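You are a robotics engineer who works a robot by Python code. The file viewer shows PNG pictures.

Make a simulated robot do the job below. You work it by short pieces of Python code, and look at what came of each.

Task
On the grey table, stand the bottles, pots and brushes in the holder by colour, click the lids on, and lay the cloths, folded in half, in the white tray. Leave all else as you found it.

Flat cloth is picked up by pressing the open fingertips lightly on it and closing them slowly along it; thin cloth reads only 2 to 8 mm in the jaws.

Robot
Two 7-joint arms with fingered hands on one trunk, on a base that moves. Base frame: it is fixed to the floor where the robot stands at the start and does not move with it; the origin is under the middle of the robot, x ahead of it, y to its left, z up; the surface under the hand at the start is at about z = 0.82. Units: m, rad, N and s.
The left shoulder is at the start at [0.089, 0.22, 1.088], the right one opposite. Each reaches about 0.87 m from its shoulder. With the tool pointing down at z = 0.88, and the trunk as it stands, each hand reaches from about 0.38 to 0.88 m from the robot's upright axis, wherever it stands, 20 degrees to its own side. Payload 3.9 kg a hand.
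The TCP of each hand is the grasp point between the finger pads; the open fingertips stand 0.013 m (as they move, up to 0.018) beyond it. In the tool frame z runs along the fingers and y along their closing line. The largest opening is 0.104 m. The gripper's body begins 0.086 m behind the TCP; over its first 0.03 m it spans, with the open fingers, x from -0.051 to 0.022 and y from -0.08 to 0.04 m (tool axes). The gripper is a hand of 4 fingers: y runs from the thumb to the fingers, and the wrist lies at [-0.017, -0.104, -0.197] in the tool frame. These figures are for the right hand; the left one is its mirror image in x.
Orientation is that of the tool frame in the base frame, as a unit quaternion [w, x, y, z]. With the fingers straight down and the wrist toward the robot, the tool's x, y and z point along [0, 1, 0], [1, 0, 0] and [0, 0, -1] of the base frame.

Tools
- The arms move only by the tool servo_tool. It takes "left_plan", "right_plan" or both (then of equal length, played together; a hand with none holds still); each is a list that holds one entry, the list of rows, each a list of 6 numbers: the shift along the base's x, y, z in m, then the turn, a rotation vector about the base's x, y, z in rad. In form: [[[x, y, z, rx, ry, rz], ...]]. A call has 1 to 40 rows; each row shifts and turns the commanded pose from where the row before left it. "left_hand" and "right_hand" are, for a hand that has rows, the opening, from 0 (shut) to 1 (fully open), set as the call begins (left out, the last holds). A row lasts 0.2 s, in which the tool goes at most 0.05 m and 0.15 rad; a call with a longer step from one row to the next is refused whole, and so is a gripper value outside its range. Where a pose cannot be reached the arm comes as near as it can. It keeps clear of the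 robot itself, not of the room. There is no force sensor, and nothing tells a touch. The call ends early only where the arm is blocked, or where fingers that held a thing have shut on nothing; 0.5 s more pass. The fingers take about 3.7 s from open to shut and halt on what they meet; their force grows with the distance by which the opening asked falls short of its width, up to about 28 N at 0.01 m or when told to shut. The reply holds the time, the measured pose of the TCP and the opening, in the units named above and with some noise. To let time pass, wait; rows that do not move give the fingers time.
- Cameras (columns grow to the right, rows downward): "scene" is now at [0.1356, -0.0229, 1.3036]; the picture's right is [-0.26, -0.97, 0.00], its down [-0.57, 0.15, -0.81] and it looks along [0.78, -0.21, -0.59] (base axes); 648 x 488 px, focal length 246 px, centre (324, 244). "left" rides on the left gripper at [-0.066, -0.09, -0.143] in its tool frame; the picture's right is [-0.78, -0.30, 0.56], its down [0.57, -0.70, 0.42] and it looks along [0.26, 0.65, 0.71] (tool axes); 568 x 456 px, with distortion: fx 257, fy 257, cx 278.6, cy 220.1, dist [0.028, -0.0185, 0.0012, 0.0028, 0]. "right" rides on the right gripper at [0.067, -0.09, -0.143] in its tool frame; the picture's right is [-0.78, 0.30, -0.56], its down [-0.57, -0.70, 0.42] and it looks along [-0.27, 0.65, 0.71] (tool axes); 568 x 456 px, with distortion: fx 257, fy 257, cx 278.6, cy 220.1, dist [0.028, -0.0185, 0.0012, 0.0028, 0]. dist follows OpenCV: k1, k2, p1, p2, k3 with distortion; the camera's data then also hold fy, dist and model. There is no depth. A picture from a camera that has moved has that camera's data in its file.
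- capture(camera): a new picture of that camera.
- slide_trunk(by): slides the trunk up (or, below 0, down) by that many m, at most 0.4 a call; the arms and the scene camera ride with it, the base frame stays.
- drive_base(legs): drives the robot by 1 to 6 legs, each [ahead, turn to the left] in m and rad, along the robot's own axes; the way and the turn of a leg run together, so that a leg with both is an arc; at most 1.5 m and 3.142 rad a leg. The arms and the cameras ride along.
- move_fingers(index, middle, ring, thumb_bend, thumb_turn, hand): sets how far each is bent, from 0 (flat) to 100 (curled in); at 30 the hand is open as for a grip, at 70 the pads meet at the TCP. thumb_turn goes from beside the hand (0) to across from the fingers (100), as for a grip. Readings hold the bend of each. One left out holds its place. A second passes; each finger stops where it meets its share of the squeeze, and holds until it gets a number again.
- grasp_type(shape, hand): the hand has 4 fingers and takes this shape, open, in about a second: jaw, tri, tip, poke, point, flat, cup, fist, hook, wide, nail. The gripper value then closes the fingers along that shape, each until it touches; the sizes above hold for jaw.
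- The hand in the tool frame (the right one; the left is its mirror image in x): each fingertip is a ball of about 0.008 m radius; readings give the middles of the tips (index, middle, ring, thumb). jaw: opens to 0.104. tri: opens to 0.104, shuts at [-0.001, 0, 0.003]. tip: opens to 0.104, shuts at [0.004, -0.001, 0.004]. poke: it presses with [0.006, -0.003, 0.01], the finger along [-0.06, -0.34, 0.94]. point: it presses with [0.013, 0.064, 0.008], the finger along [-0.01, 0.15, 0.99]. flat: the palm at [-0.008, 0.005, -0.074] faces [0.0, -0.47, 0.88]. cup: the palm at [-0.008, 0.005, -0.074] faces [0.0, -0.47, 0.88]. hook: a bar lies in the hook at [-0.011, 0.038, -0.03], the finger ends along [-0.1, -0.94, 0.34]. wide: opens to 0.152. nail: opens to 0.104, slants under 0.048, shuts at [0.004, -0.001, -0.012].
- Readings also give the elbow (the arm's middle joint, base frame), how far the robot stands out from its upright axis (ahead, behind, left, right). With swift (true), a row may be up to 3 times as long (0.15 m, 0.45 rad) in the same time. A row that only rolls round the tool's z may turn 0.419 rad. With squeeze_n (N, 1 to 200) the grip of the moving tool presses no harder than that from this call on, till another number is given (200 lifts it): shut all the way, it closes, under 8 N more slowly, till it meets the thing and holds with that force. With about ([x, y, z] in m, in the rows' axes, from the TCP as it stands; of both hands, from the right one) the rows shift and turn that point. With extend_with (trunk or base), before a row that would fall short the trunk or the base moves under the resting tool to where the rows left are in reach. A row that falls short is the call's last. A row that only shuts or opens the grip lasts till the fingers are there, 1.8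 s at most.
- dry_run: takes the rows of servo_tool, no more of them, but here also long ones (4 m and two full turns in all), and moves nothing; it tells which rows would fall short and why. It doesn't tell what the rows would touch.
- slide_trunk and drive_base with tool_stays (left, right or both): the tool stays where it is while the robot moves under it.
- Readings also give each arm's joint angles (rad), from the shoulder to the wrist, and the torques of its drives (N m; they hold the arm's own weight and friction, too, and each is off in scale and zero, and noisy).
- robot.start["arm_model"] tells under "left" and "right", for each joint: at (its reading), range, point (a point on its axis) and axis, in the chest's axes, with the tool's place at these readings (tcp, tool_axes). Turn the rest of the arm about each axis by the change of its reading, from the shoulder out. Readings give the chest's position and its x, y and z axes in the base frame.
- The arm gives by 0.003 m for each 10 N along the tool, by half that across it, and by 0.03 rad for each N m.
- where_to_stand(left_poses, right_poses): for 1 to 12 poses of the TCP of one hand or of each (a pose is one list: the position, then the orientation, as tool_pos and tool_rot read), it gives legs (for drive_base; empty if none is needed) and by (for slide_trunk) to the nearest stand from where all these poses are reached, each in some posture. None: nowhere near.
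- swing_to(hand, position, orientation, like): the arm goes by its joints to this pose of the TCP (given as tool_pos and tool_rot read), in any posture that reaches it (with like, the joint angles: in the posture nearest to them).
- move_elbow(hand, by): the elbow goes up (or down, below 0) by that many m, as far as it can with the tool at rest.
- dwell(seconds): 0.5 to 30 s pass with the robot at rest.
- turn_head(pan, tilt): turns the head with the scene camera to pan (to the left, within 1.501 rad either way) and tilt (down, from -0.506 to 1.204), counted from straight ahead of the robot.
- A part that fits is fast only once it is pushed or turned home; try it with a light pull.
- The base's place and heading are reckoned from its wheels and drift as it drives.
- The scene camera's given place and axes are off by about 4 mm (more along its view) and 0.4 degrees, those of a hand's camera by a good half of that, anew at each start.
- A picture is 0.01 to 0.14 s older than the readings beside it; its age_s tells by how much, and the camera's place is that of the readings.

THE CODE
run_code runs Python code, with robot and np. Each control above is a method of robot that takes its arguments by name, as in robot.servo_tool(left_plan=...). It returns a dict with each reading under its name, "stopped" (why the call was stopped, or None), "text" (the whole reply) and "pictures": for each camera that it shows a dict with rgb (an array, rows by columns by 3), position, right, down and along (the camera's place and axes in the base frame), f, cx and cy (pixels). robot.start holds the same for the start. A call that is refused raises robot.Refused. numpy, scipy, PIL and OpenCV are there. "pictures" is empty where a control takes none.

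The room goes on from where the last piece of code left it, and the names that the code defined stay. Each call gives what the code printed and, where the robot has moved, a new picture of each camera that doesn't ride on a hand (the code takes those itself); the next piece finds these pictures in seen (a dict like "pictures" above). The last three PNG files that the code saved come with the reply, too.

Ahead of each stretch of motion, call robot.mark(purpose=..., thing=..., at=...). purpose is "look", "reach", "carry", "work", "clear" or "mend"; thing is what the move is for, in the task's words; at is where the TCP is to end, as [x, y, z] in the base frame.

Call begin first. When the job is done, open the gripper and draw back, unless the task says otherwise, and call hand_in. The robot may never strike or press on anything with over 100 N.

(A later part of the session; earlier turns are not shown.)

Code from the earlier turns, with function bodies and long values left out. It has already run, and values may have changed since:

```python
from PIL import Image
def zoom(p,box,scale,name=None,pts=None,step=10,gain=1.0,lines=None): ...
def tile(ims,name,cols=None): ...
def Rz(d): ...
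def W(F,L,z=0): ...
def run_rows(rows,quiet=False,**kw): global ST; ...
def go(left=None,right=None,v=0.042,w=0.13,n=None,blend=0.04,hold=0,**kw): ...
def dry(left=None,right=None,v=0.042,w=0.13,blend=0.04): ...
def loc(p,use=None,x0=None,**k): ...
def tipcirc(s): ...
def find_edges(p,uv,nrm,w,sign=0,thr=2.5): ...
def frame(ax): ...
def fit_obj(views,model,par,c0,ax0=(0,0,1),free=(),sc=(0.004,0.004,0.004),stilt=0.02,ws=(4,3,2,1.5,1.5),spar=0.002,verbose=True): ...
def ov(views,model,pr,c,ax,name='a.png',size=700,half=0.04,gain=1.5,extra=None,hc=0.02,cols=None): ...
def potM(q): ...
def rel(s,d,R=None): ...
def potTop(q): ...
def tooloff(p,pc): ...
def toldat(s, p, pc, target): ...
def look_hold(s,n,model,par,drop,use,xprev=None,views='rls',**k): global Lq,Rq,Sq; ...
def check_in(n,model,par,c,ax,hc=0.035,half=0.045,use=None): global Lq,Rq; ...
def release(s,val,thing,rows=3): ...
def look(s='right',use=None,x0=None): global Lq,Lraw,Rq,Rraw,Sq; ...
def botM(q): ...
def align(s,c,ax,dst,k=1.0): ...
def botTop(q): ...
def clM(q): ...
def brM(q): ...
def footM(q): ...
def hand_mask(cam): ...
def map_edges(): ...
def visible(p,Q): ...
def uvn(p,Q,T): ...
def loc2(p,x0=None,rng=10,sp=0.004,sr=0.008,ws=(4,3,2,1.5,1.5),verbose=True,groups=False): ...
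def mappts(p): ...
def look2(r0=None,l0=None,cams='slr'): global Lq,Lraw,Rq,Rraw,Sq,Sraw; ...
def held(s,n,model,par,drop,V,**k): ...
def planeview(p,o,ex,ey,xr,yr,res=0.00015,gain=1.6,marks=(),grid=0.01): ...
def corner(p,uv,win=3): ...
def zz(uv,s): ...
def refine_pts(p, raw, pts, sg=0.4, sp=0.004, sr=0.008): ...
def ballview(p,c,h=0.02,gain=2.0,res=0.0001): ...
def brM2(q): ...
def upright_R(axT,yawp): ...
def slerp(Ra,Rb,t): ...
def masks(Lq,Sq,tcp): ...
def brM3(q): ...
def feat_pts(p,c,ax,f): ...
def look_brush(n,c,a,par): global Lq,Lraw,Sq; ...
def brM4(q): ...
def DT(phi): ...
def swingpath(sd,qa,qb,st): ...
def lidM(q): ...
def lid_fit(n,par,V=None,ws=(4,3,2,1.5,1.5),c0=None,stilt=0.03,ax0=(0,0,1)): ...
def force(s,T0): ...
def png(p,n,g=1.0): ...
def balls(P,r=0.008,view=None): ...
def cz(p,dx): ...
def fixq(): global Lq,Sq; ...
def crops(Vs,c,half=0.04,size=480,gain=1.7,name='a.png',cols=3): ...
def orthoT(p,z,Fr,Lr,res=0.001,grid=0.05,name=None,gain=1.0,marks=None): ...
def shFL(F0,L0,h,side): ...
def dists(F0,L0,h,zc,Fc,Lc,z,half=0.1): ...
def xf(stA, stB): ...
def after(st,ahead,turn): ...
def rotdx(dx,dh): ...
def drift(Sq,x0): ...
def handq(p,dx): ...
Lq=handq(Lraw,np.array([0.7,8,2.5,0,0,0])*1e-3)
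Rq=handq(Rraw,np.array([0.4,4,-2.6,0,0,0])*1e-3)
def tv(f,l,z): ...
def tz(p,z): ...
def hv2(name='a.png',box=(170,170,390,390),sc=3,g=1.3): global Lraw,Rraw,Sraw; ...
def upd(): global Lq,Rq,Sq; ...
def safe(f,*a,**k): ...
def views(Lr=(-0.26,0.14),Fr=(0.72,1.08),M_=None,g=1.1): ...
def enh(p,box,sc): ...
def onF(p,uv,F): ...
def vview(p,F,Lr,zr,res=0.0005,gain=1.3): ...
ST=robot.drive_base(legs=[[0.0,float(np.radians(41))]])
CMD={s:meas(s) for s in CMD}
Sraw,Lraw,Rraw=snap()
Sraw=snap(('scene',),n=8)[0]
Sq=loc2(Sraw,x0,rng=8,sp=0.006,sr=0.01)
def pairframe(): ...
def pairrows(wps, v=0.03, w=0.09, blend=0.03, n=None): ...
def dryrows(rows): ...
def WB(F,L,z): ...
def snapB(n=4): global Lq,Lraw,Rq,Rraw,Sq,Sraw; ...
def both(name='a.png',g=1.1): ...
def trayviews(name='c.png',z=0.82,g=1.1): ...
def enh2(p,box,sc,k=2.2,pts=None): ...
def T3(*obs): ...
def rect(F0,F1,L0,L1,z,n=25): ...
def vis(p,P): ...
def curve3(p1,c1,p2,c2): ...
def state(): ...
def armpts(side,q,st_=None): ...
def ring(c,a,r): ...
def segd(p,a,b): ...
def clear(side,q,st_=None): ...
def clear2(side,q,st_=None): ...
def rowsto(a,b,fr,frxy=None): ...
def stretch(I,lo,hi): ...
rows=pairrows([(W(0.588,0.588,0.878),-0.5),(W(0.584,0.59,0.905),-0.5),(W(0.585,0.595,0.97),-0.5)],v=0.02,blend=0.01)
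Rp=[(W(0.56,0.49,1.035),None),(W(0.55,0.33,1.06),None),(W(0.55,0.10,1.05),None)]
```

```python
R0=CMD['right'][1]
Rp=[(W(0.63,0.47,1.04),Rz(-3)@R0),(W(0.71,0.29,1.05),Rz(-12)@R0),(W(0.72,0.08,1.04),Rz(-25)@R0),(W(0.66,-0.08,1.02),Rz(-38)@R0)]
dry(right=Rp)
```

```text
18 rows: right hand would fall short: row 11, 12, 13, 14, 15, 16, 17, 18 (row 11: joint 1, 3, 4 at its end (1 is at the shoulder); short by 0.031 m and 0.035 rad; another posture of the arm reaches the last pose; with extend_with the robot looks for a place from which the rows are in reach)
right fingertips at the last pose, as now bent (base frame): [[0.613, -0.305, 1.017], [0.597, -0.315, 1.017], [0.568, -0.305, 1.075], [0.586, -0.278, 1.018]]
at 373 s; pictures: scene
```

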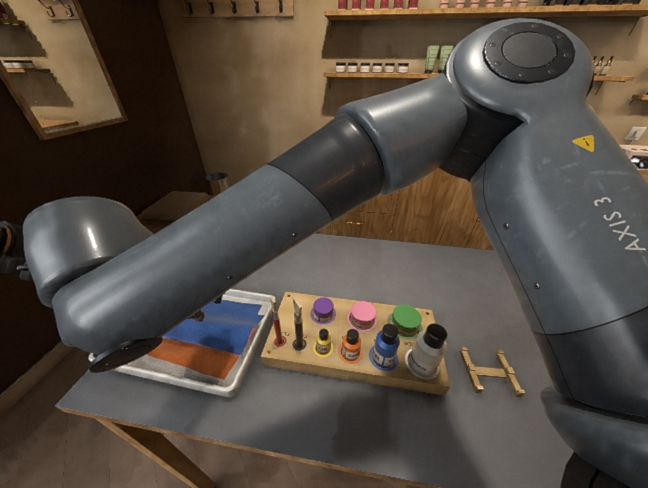

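```python
for Rp in ([(W(0.65,0.47,1.035),None),(W(0.77,0.33,1.04),None),(W(0.82,0.12,1.03),Rz(-8)@R0),(W(0.80,-0.05,1.01),Rz(-20)@R0)],
           [(W(0.65,0.47,1.035),None),(W(0.77,0.33,1.04),None),(W(0.81,0.12,1.03),Rz(-8)@R0)],
           [(W(0.65,0.47,1.035),None),(W(0.75,0.32,1.04),None),(W(0.78,0.17,1.04),None)]):
    dry(right=Rp)
```

```text
18 rows: every row is in reach
right fingertips at the last pose, as now bent (base frame): [[0.757, -0.317, 1.007], [0.746, -0.332, 1.007], [0.714, -0.331, 1.065], [0.723, -0.3, 1.008]]
14 rows: every row is in reach
right fingertips at the last pose, as now bent (base frame): [[0.824, -0.156, 1.027], [0.815, -0.173, 1.027], [0.785, -0.179, 1.085], [0.787, -0.147, 1.028]]
12 rows: every row is in reach
right fingertips at the last pose, as now bent (base frame): [[0.812, -0.096, 1.037], [0.806, -0.114, 1.037], [0.776, -0.124, 1.095], [0.775, -0.092, 1.038]]
at 373 s; pictures: scene
```

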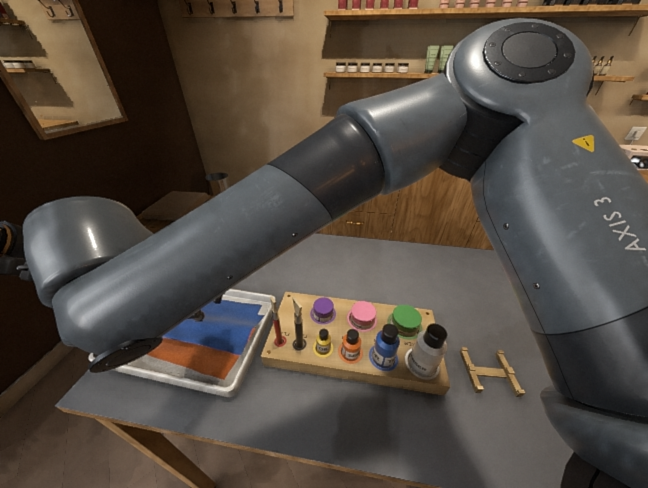

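```python
robot.mark(purpose="clear",thing="blue cloth",at=W(0.80,-0.05,1.01).tolist())
safe(go,right=[(W(0.65,0.47,1.035),None),(W(0.77,0.33,1.04),None),(W(0.82,0.12,1.03),Rz(-8)@R0),(W(0.80,-0.05,1.01),Rz(-20)@R0)],right_hand=1.0)
snapB(12)
tile([zoom(Sraw,(80,265,290,405),9,gain=1.3,step=10)],'a.png')
tile([zoom(Sraw,(250,270,470,410),8,gain=1.1,step=10)],'c.png')
both('b.png')
```

```text
right [ 0.7385 -0.3118  1.0114] err mm [0.3 0.6 1.4] rot [ 0.004 -0.003  0.004] gap 0.096 q [ 1.95  2.34 -1.82  2.35  1.22 -1.37  1.16] elbow [ 0.31 -0.33  1.14]
t 377.0 stopped None chest z 1.077
at 389 s; pictures: scene, a.png, c.png, b.png
```

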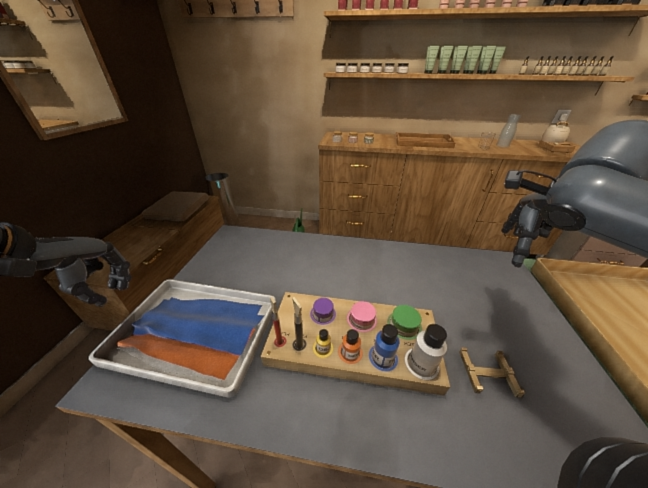

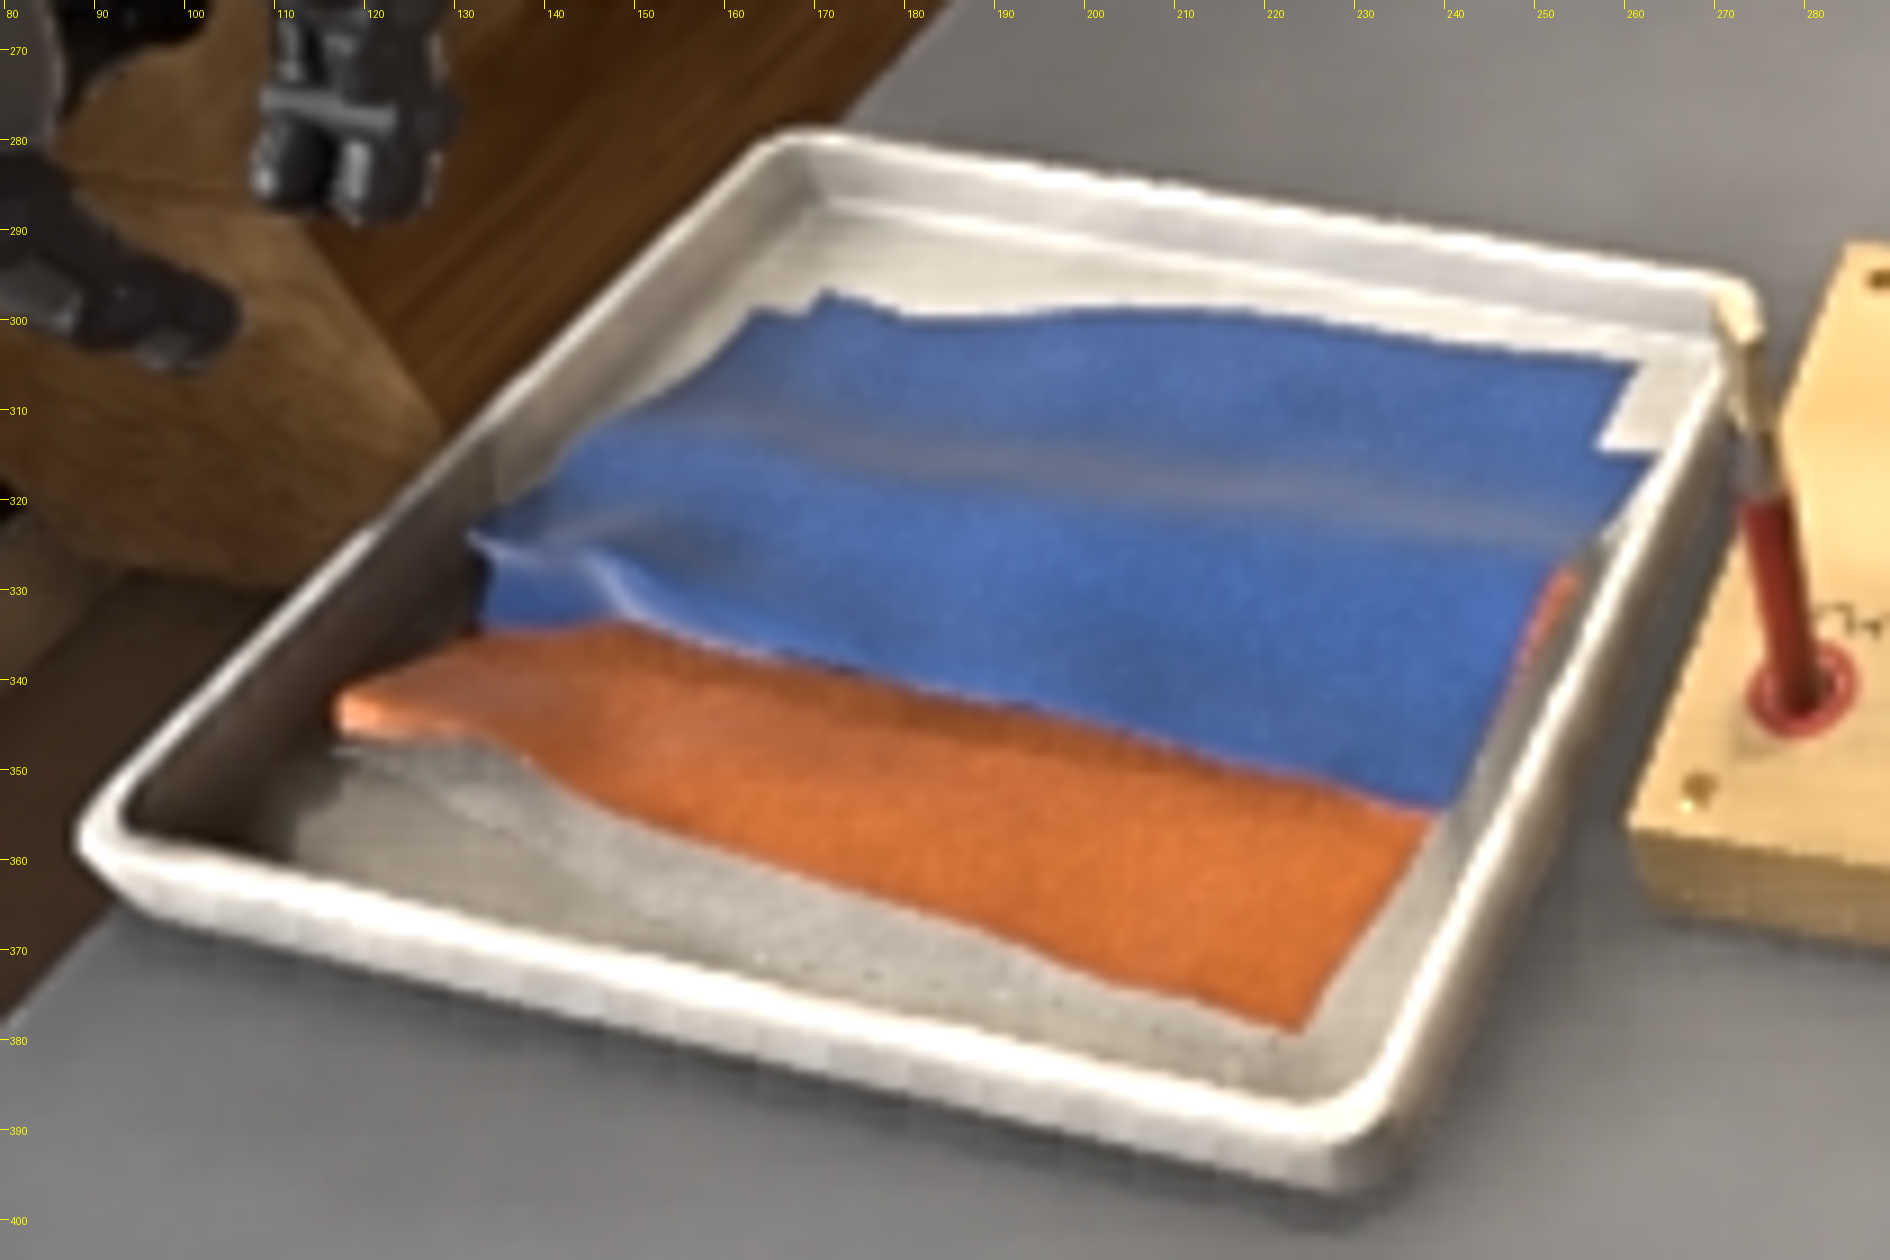

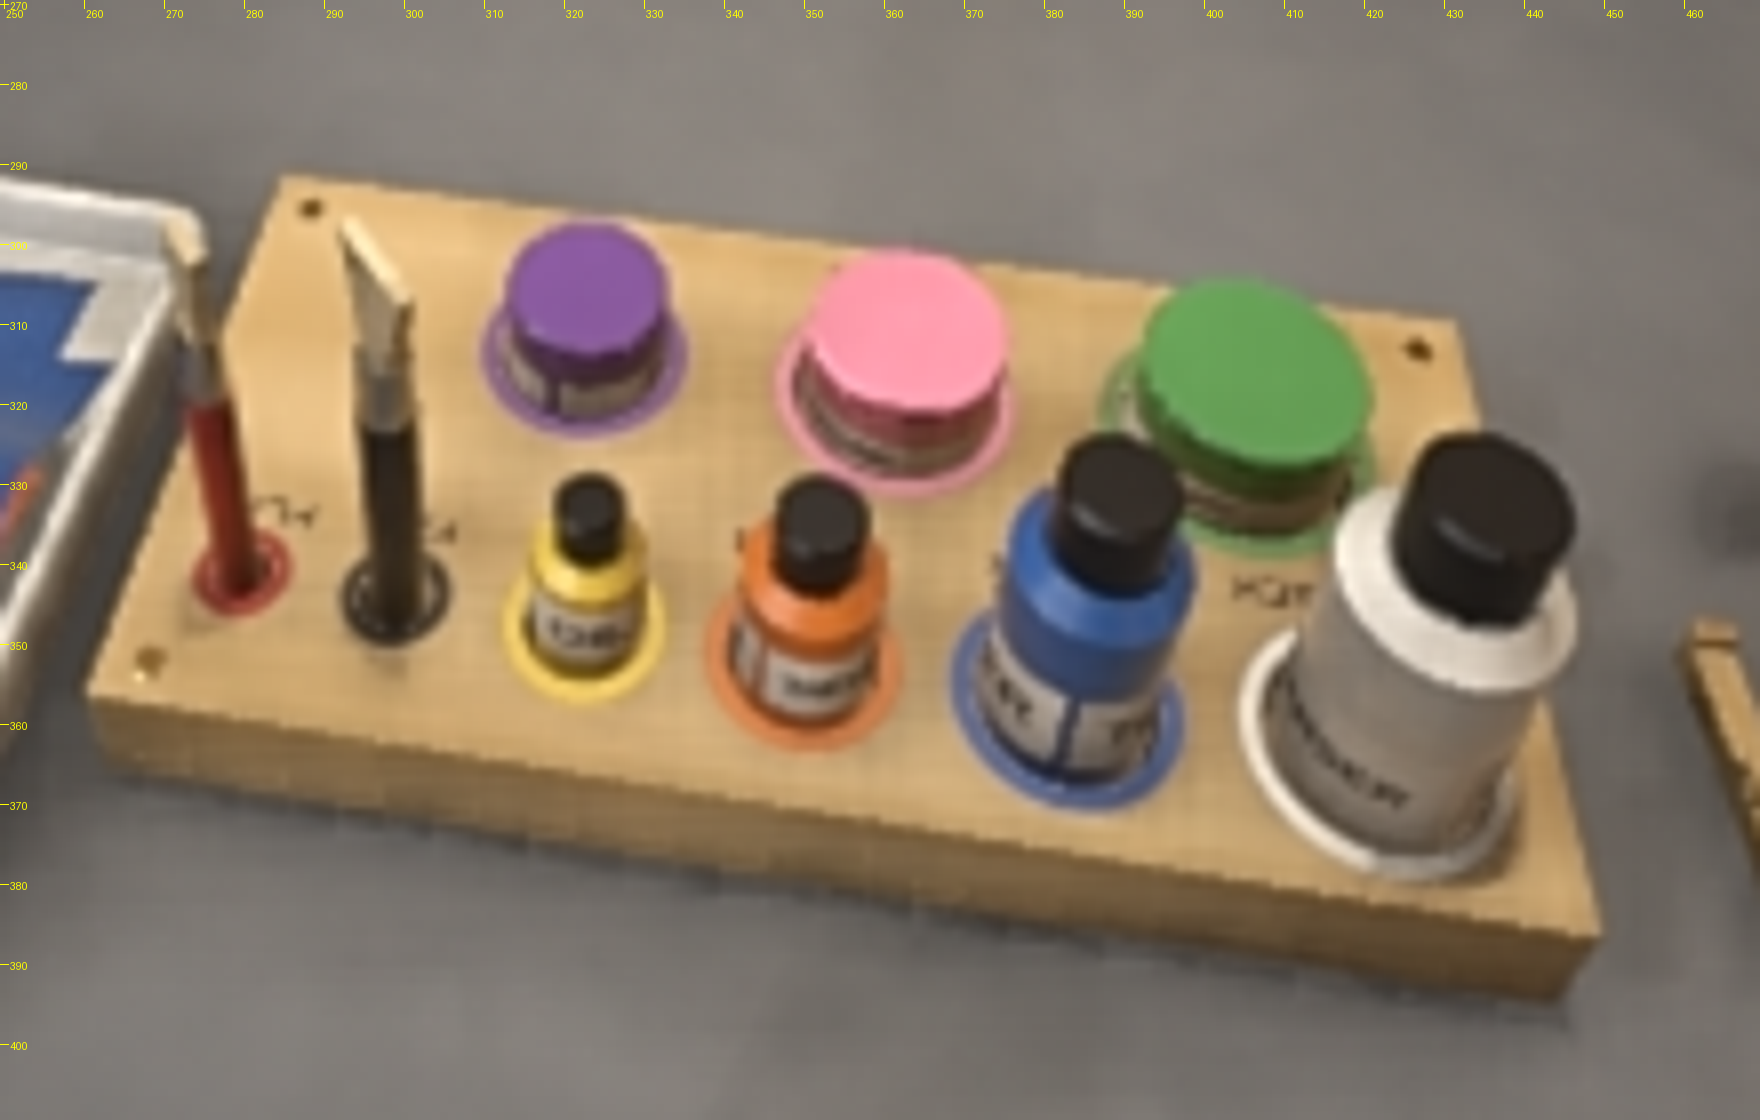

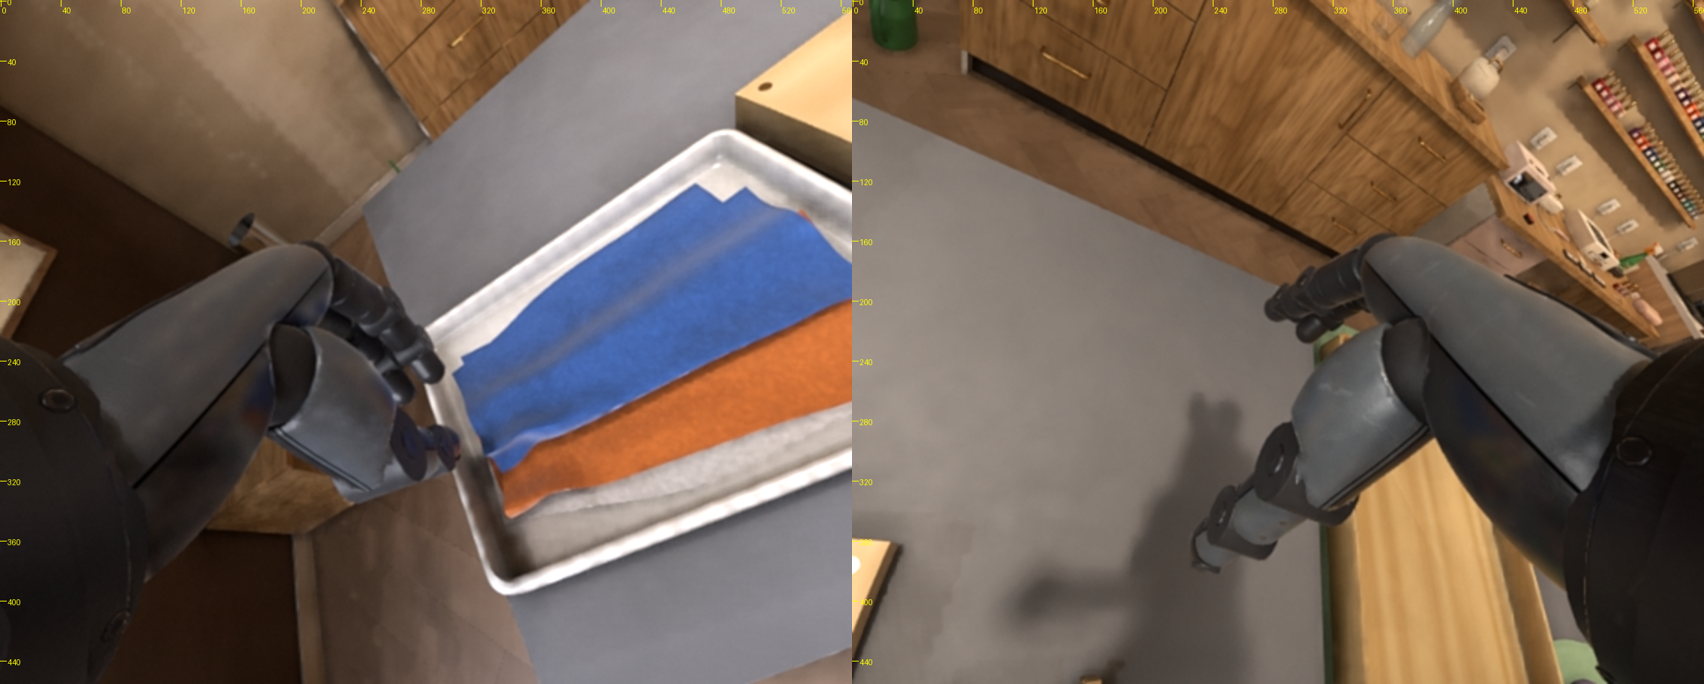

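```python
S_old=np.asarray(Sraw['rgb']).astype(float).copy(); L_old=np.asarray(Lraw['rgb']).astype(float).copy()
snapB(6)
d=np.abs(np.asarray(Sraw['rgb']).astype(float)-S_old).mean(2); dl=np.abs(np.asarray(Lraw['rgb']).astype(float)-L_old).mean(2)
tile([Image.fromarray(np.clip(d*12,0,255).astype(np.uint8)).convert('RGB'),Image.fromarray(np.clip(dl*12,0,255).astype(np.uint8)).convert('RGB')],'a.png')
for n,a,b in (('tuck top',(132,324),(322,304)),('tuck foot',(133.5,334.5),(335,315)),('top far-left',(163.5,299),(301,249)),('bottom far-left',(171.5,296.7),(307.5,238)),('orange fold left',(117.5,346),(340,345)),('bottom far-right',(262,304.7),(463,122.5)),('top far-right',(264,315),(497,125))):
    print(n,T3((Sq,a),(Lq,b)))
```

```text
tuck top [0.6037 0.7218 0.8426 0.0015]
tuck foot [0.5939 0.7207 0.8198 0.0018]
top far-left [0.6953 0.7259 0.818  0.0017]
bottom far-left [0.704  0.7099 0.8193 0.0015]
orange fold left [0.5632 0.7287 0.8235 0.0021]
bottom far-right [0.7164 0.477  0.8204 0.0015]
top far-right [0.6875 0.4613 0.8209 0.0014]
at 397 s; pictures: a.png
```

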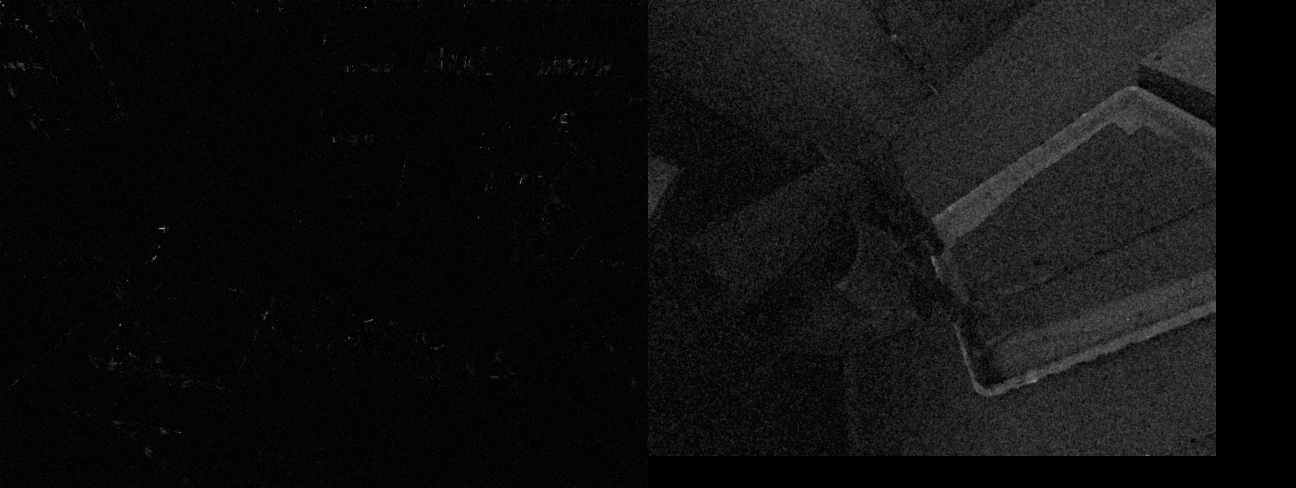

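```python
Lp=[(W(0.60,0.74,1.04),None)]
dry(left=Lp)
robot.mark(purpose="clear",thing="blue cloth",at=Lp[0][0].tolist())
safe(go,left=Lp,v=0.018,left_hand=1.0)
print(ST['text'][:1500])
snapB(3)
Image.fromarray(np.asarray(Sraw['rgb']).astype(np.uint8)).resize((1296,976),Image.LANCZOS).save('c.png')
both('b.png')
```

```text
4 rows: every row is in reach
left fingertips at the last pose, as now bent (base frame): [[0.827, 0.486, 1.036], [0.832, 0.505, 1.036], [0.814, 0.531, 1.094], [0.794, 0.506, 1.038]]
left [0.8117 0.4997 1.0403] err mm [0.3 0.4 0.3] rot [ 0.006 -0.001  0.003] gap 0.0938 q [ 1.68  1.76 -1.41  2.03  1.8  -1.01  0.26] elbow [0.38 0.65 1.19]
t 401.4 stopped None chest z 1.0755
time_s: 401.4
left_tool_pos: [0.8117, 0.4997, 1.0403]
left_tool_rot: [-0.002, 0.811, 0.585, 0.002]
left_finger_gap: 0.0938
left_shape: tri
left_bend: [30.0, 30.0, 95.0, 36.0, 98.0]
left_fingertips: [[-0.0116, 0.0583, 0.0026], [0.0114, 0.059, 0.0048], [0.0297, -0.0078, -0.054], [0.0001, -0.0604, 0.0012]]
left_joint angles: [1.684, 1.765, -1.408, 2.033, 1.796, -1.012, 0.262]
left_joint torques: [11.96, 2.1, 9.21, -4.58, -1.29, 0.71, 0.0]
left_elbow: [0.3821, 0.647, 1.1931]
right_tool_pos: [0.7385, -0.3121, 1.011]
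right_tool_rot: [-0.001, 0.9, 0.436, 0.002]
right_finger_gap: 0.096
right_shape: tri
right_bend: [31.0, 30.0, 95.0, 36.0, 98.0]
right_fingertips: [[0.012, 0.0586, 0.003], [-0.0105, 0.0597, 0.0051], [-0.0301, -0.0071, -0.0537], [-0.0004, -0.0606, -0.0001]]
right_joint angles: [1.953, 2.335, -1.82, 2.349, 1.216, -1.37, 1.155]
right_joint torques: [4.93, -3.92, 8.58, -2.14, -1.2, 0.3, 0.04]
right_elbow: [0.3081, -0.334, 1.1389]
left joints allow a turn about the tool's z of: [1.92, -3.142]
trunk travel left (down, up): [-0.529, 0.411]
robot x, y, heading: [0.2733, 0.1508, 0.079]
stands out: [0.64, 0.24, 0.56, 0.57]
chest position: [0.2726, 0.1519, 1.0755]
chest axes: [[0.9967, 0.081, 0.0], [-0.081, 0.9967, 0.0003], [0.0, -0.0003, 1.0]]
head pan, tilt: [-0.262, 0.632]
at 405 s; pictures: scene, c.png, b.png
```

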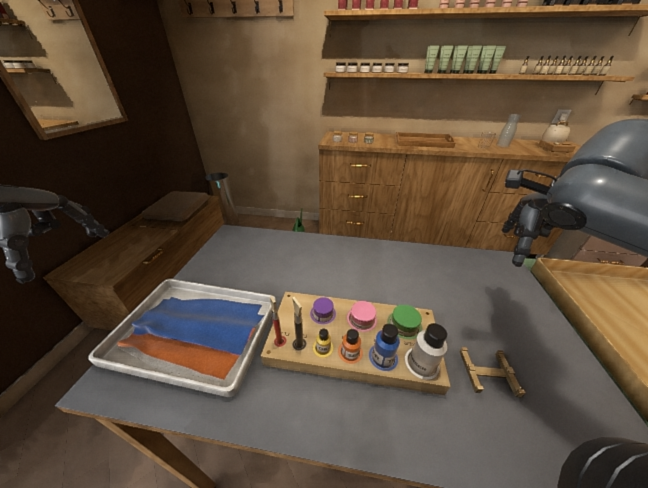

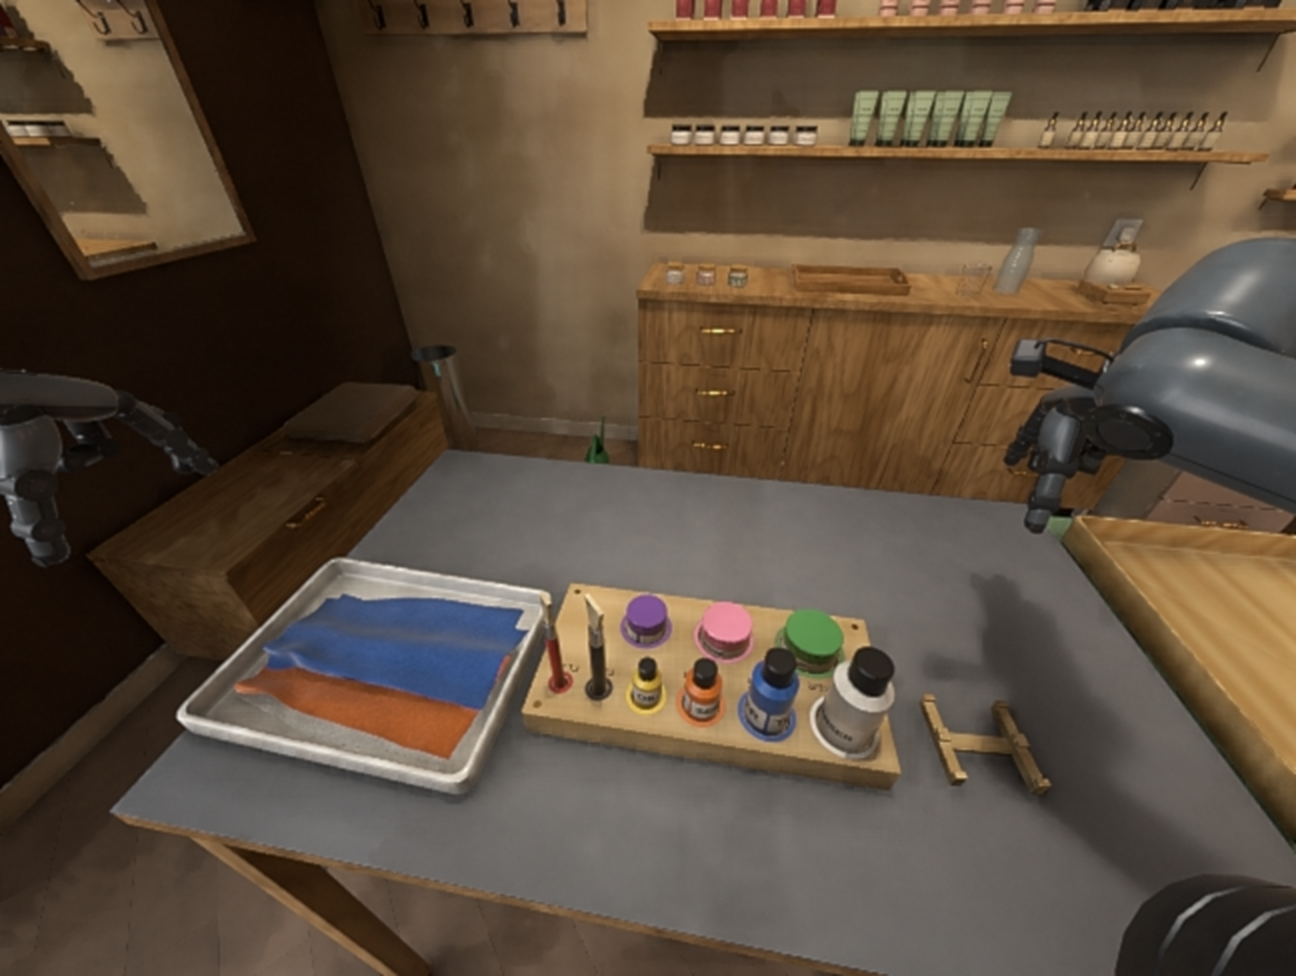

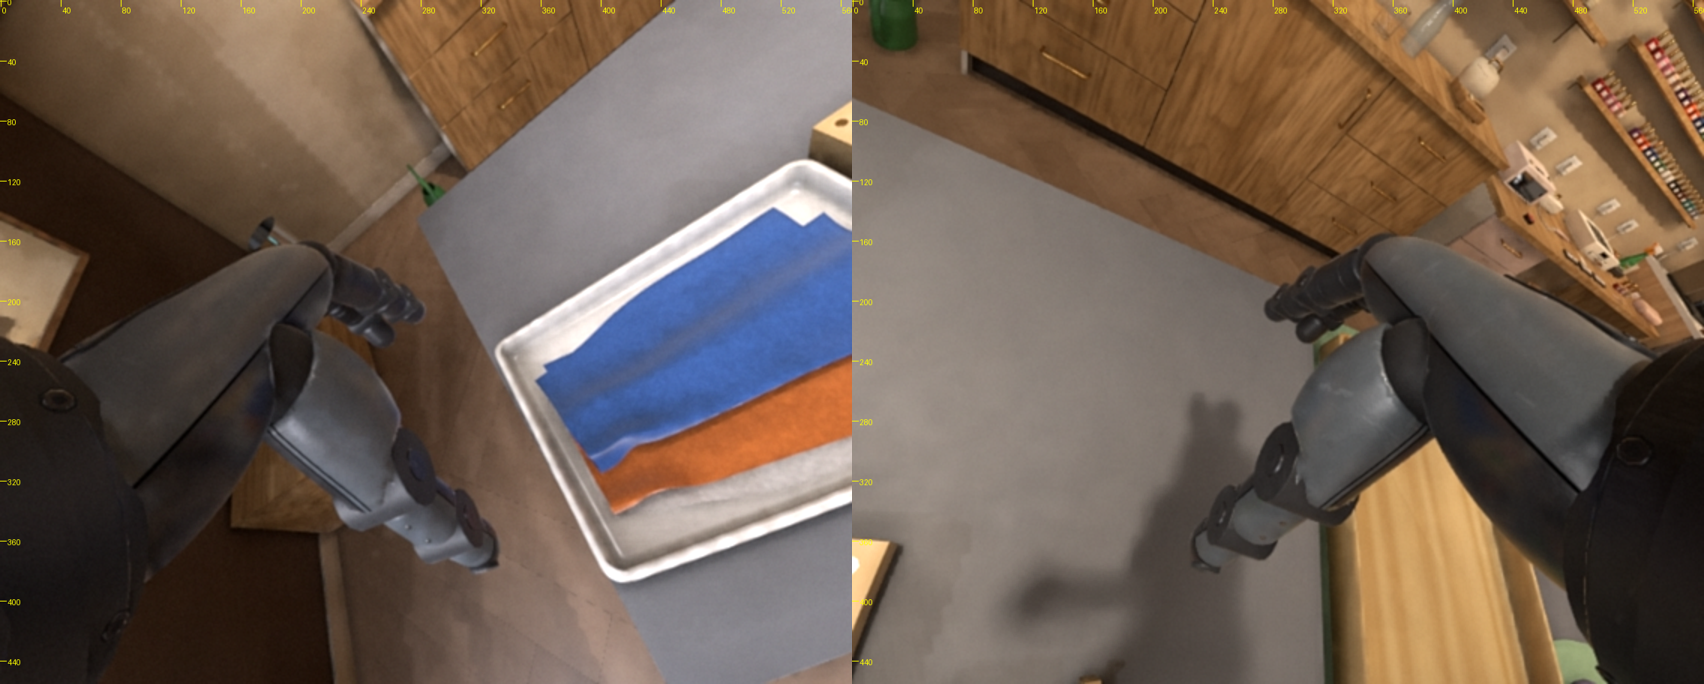

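Request:
hand_in()

```text
Handed in.
```

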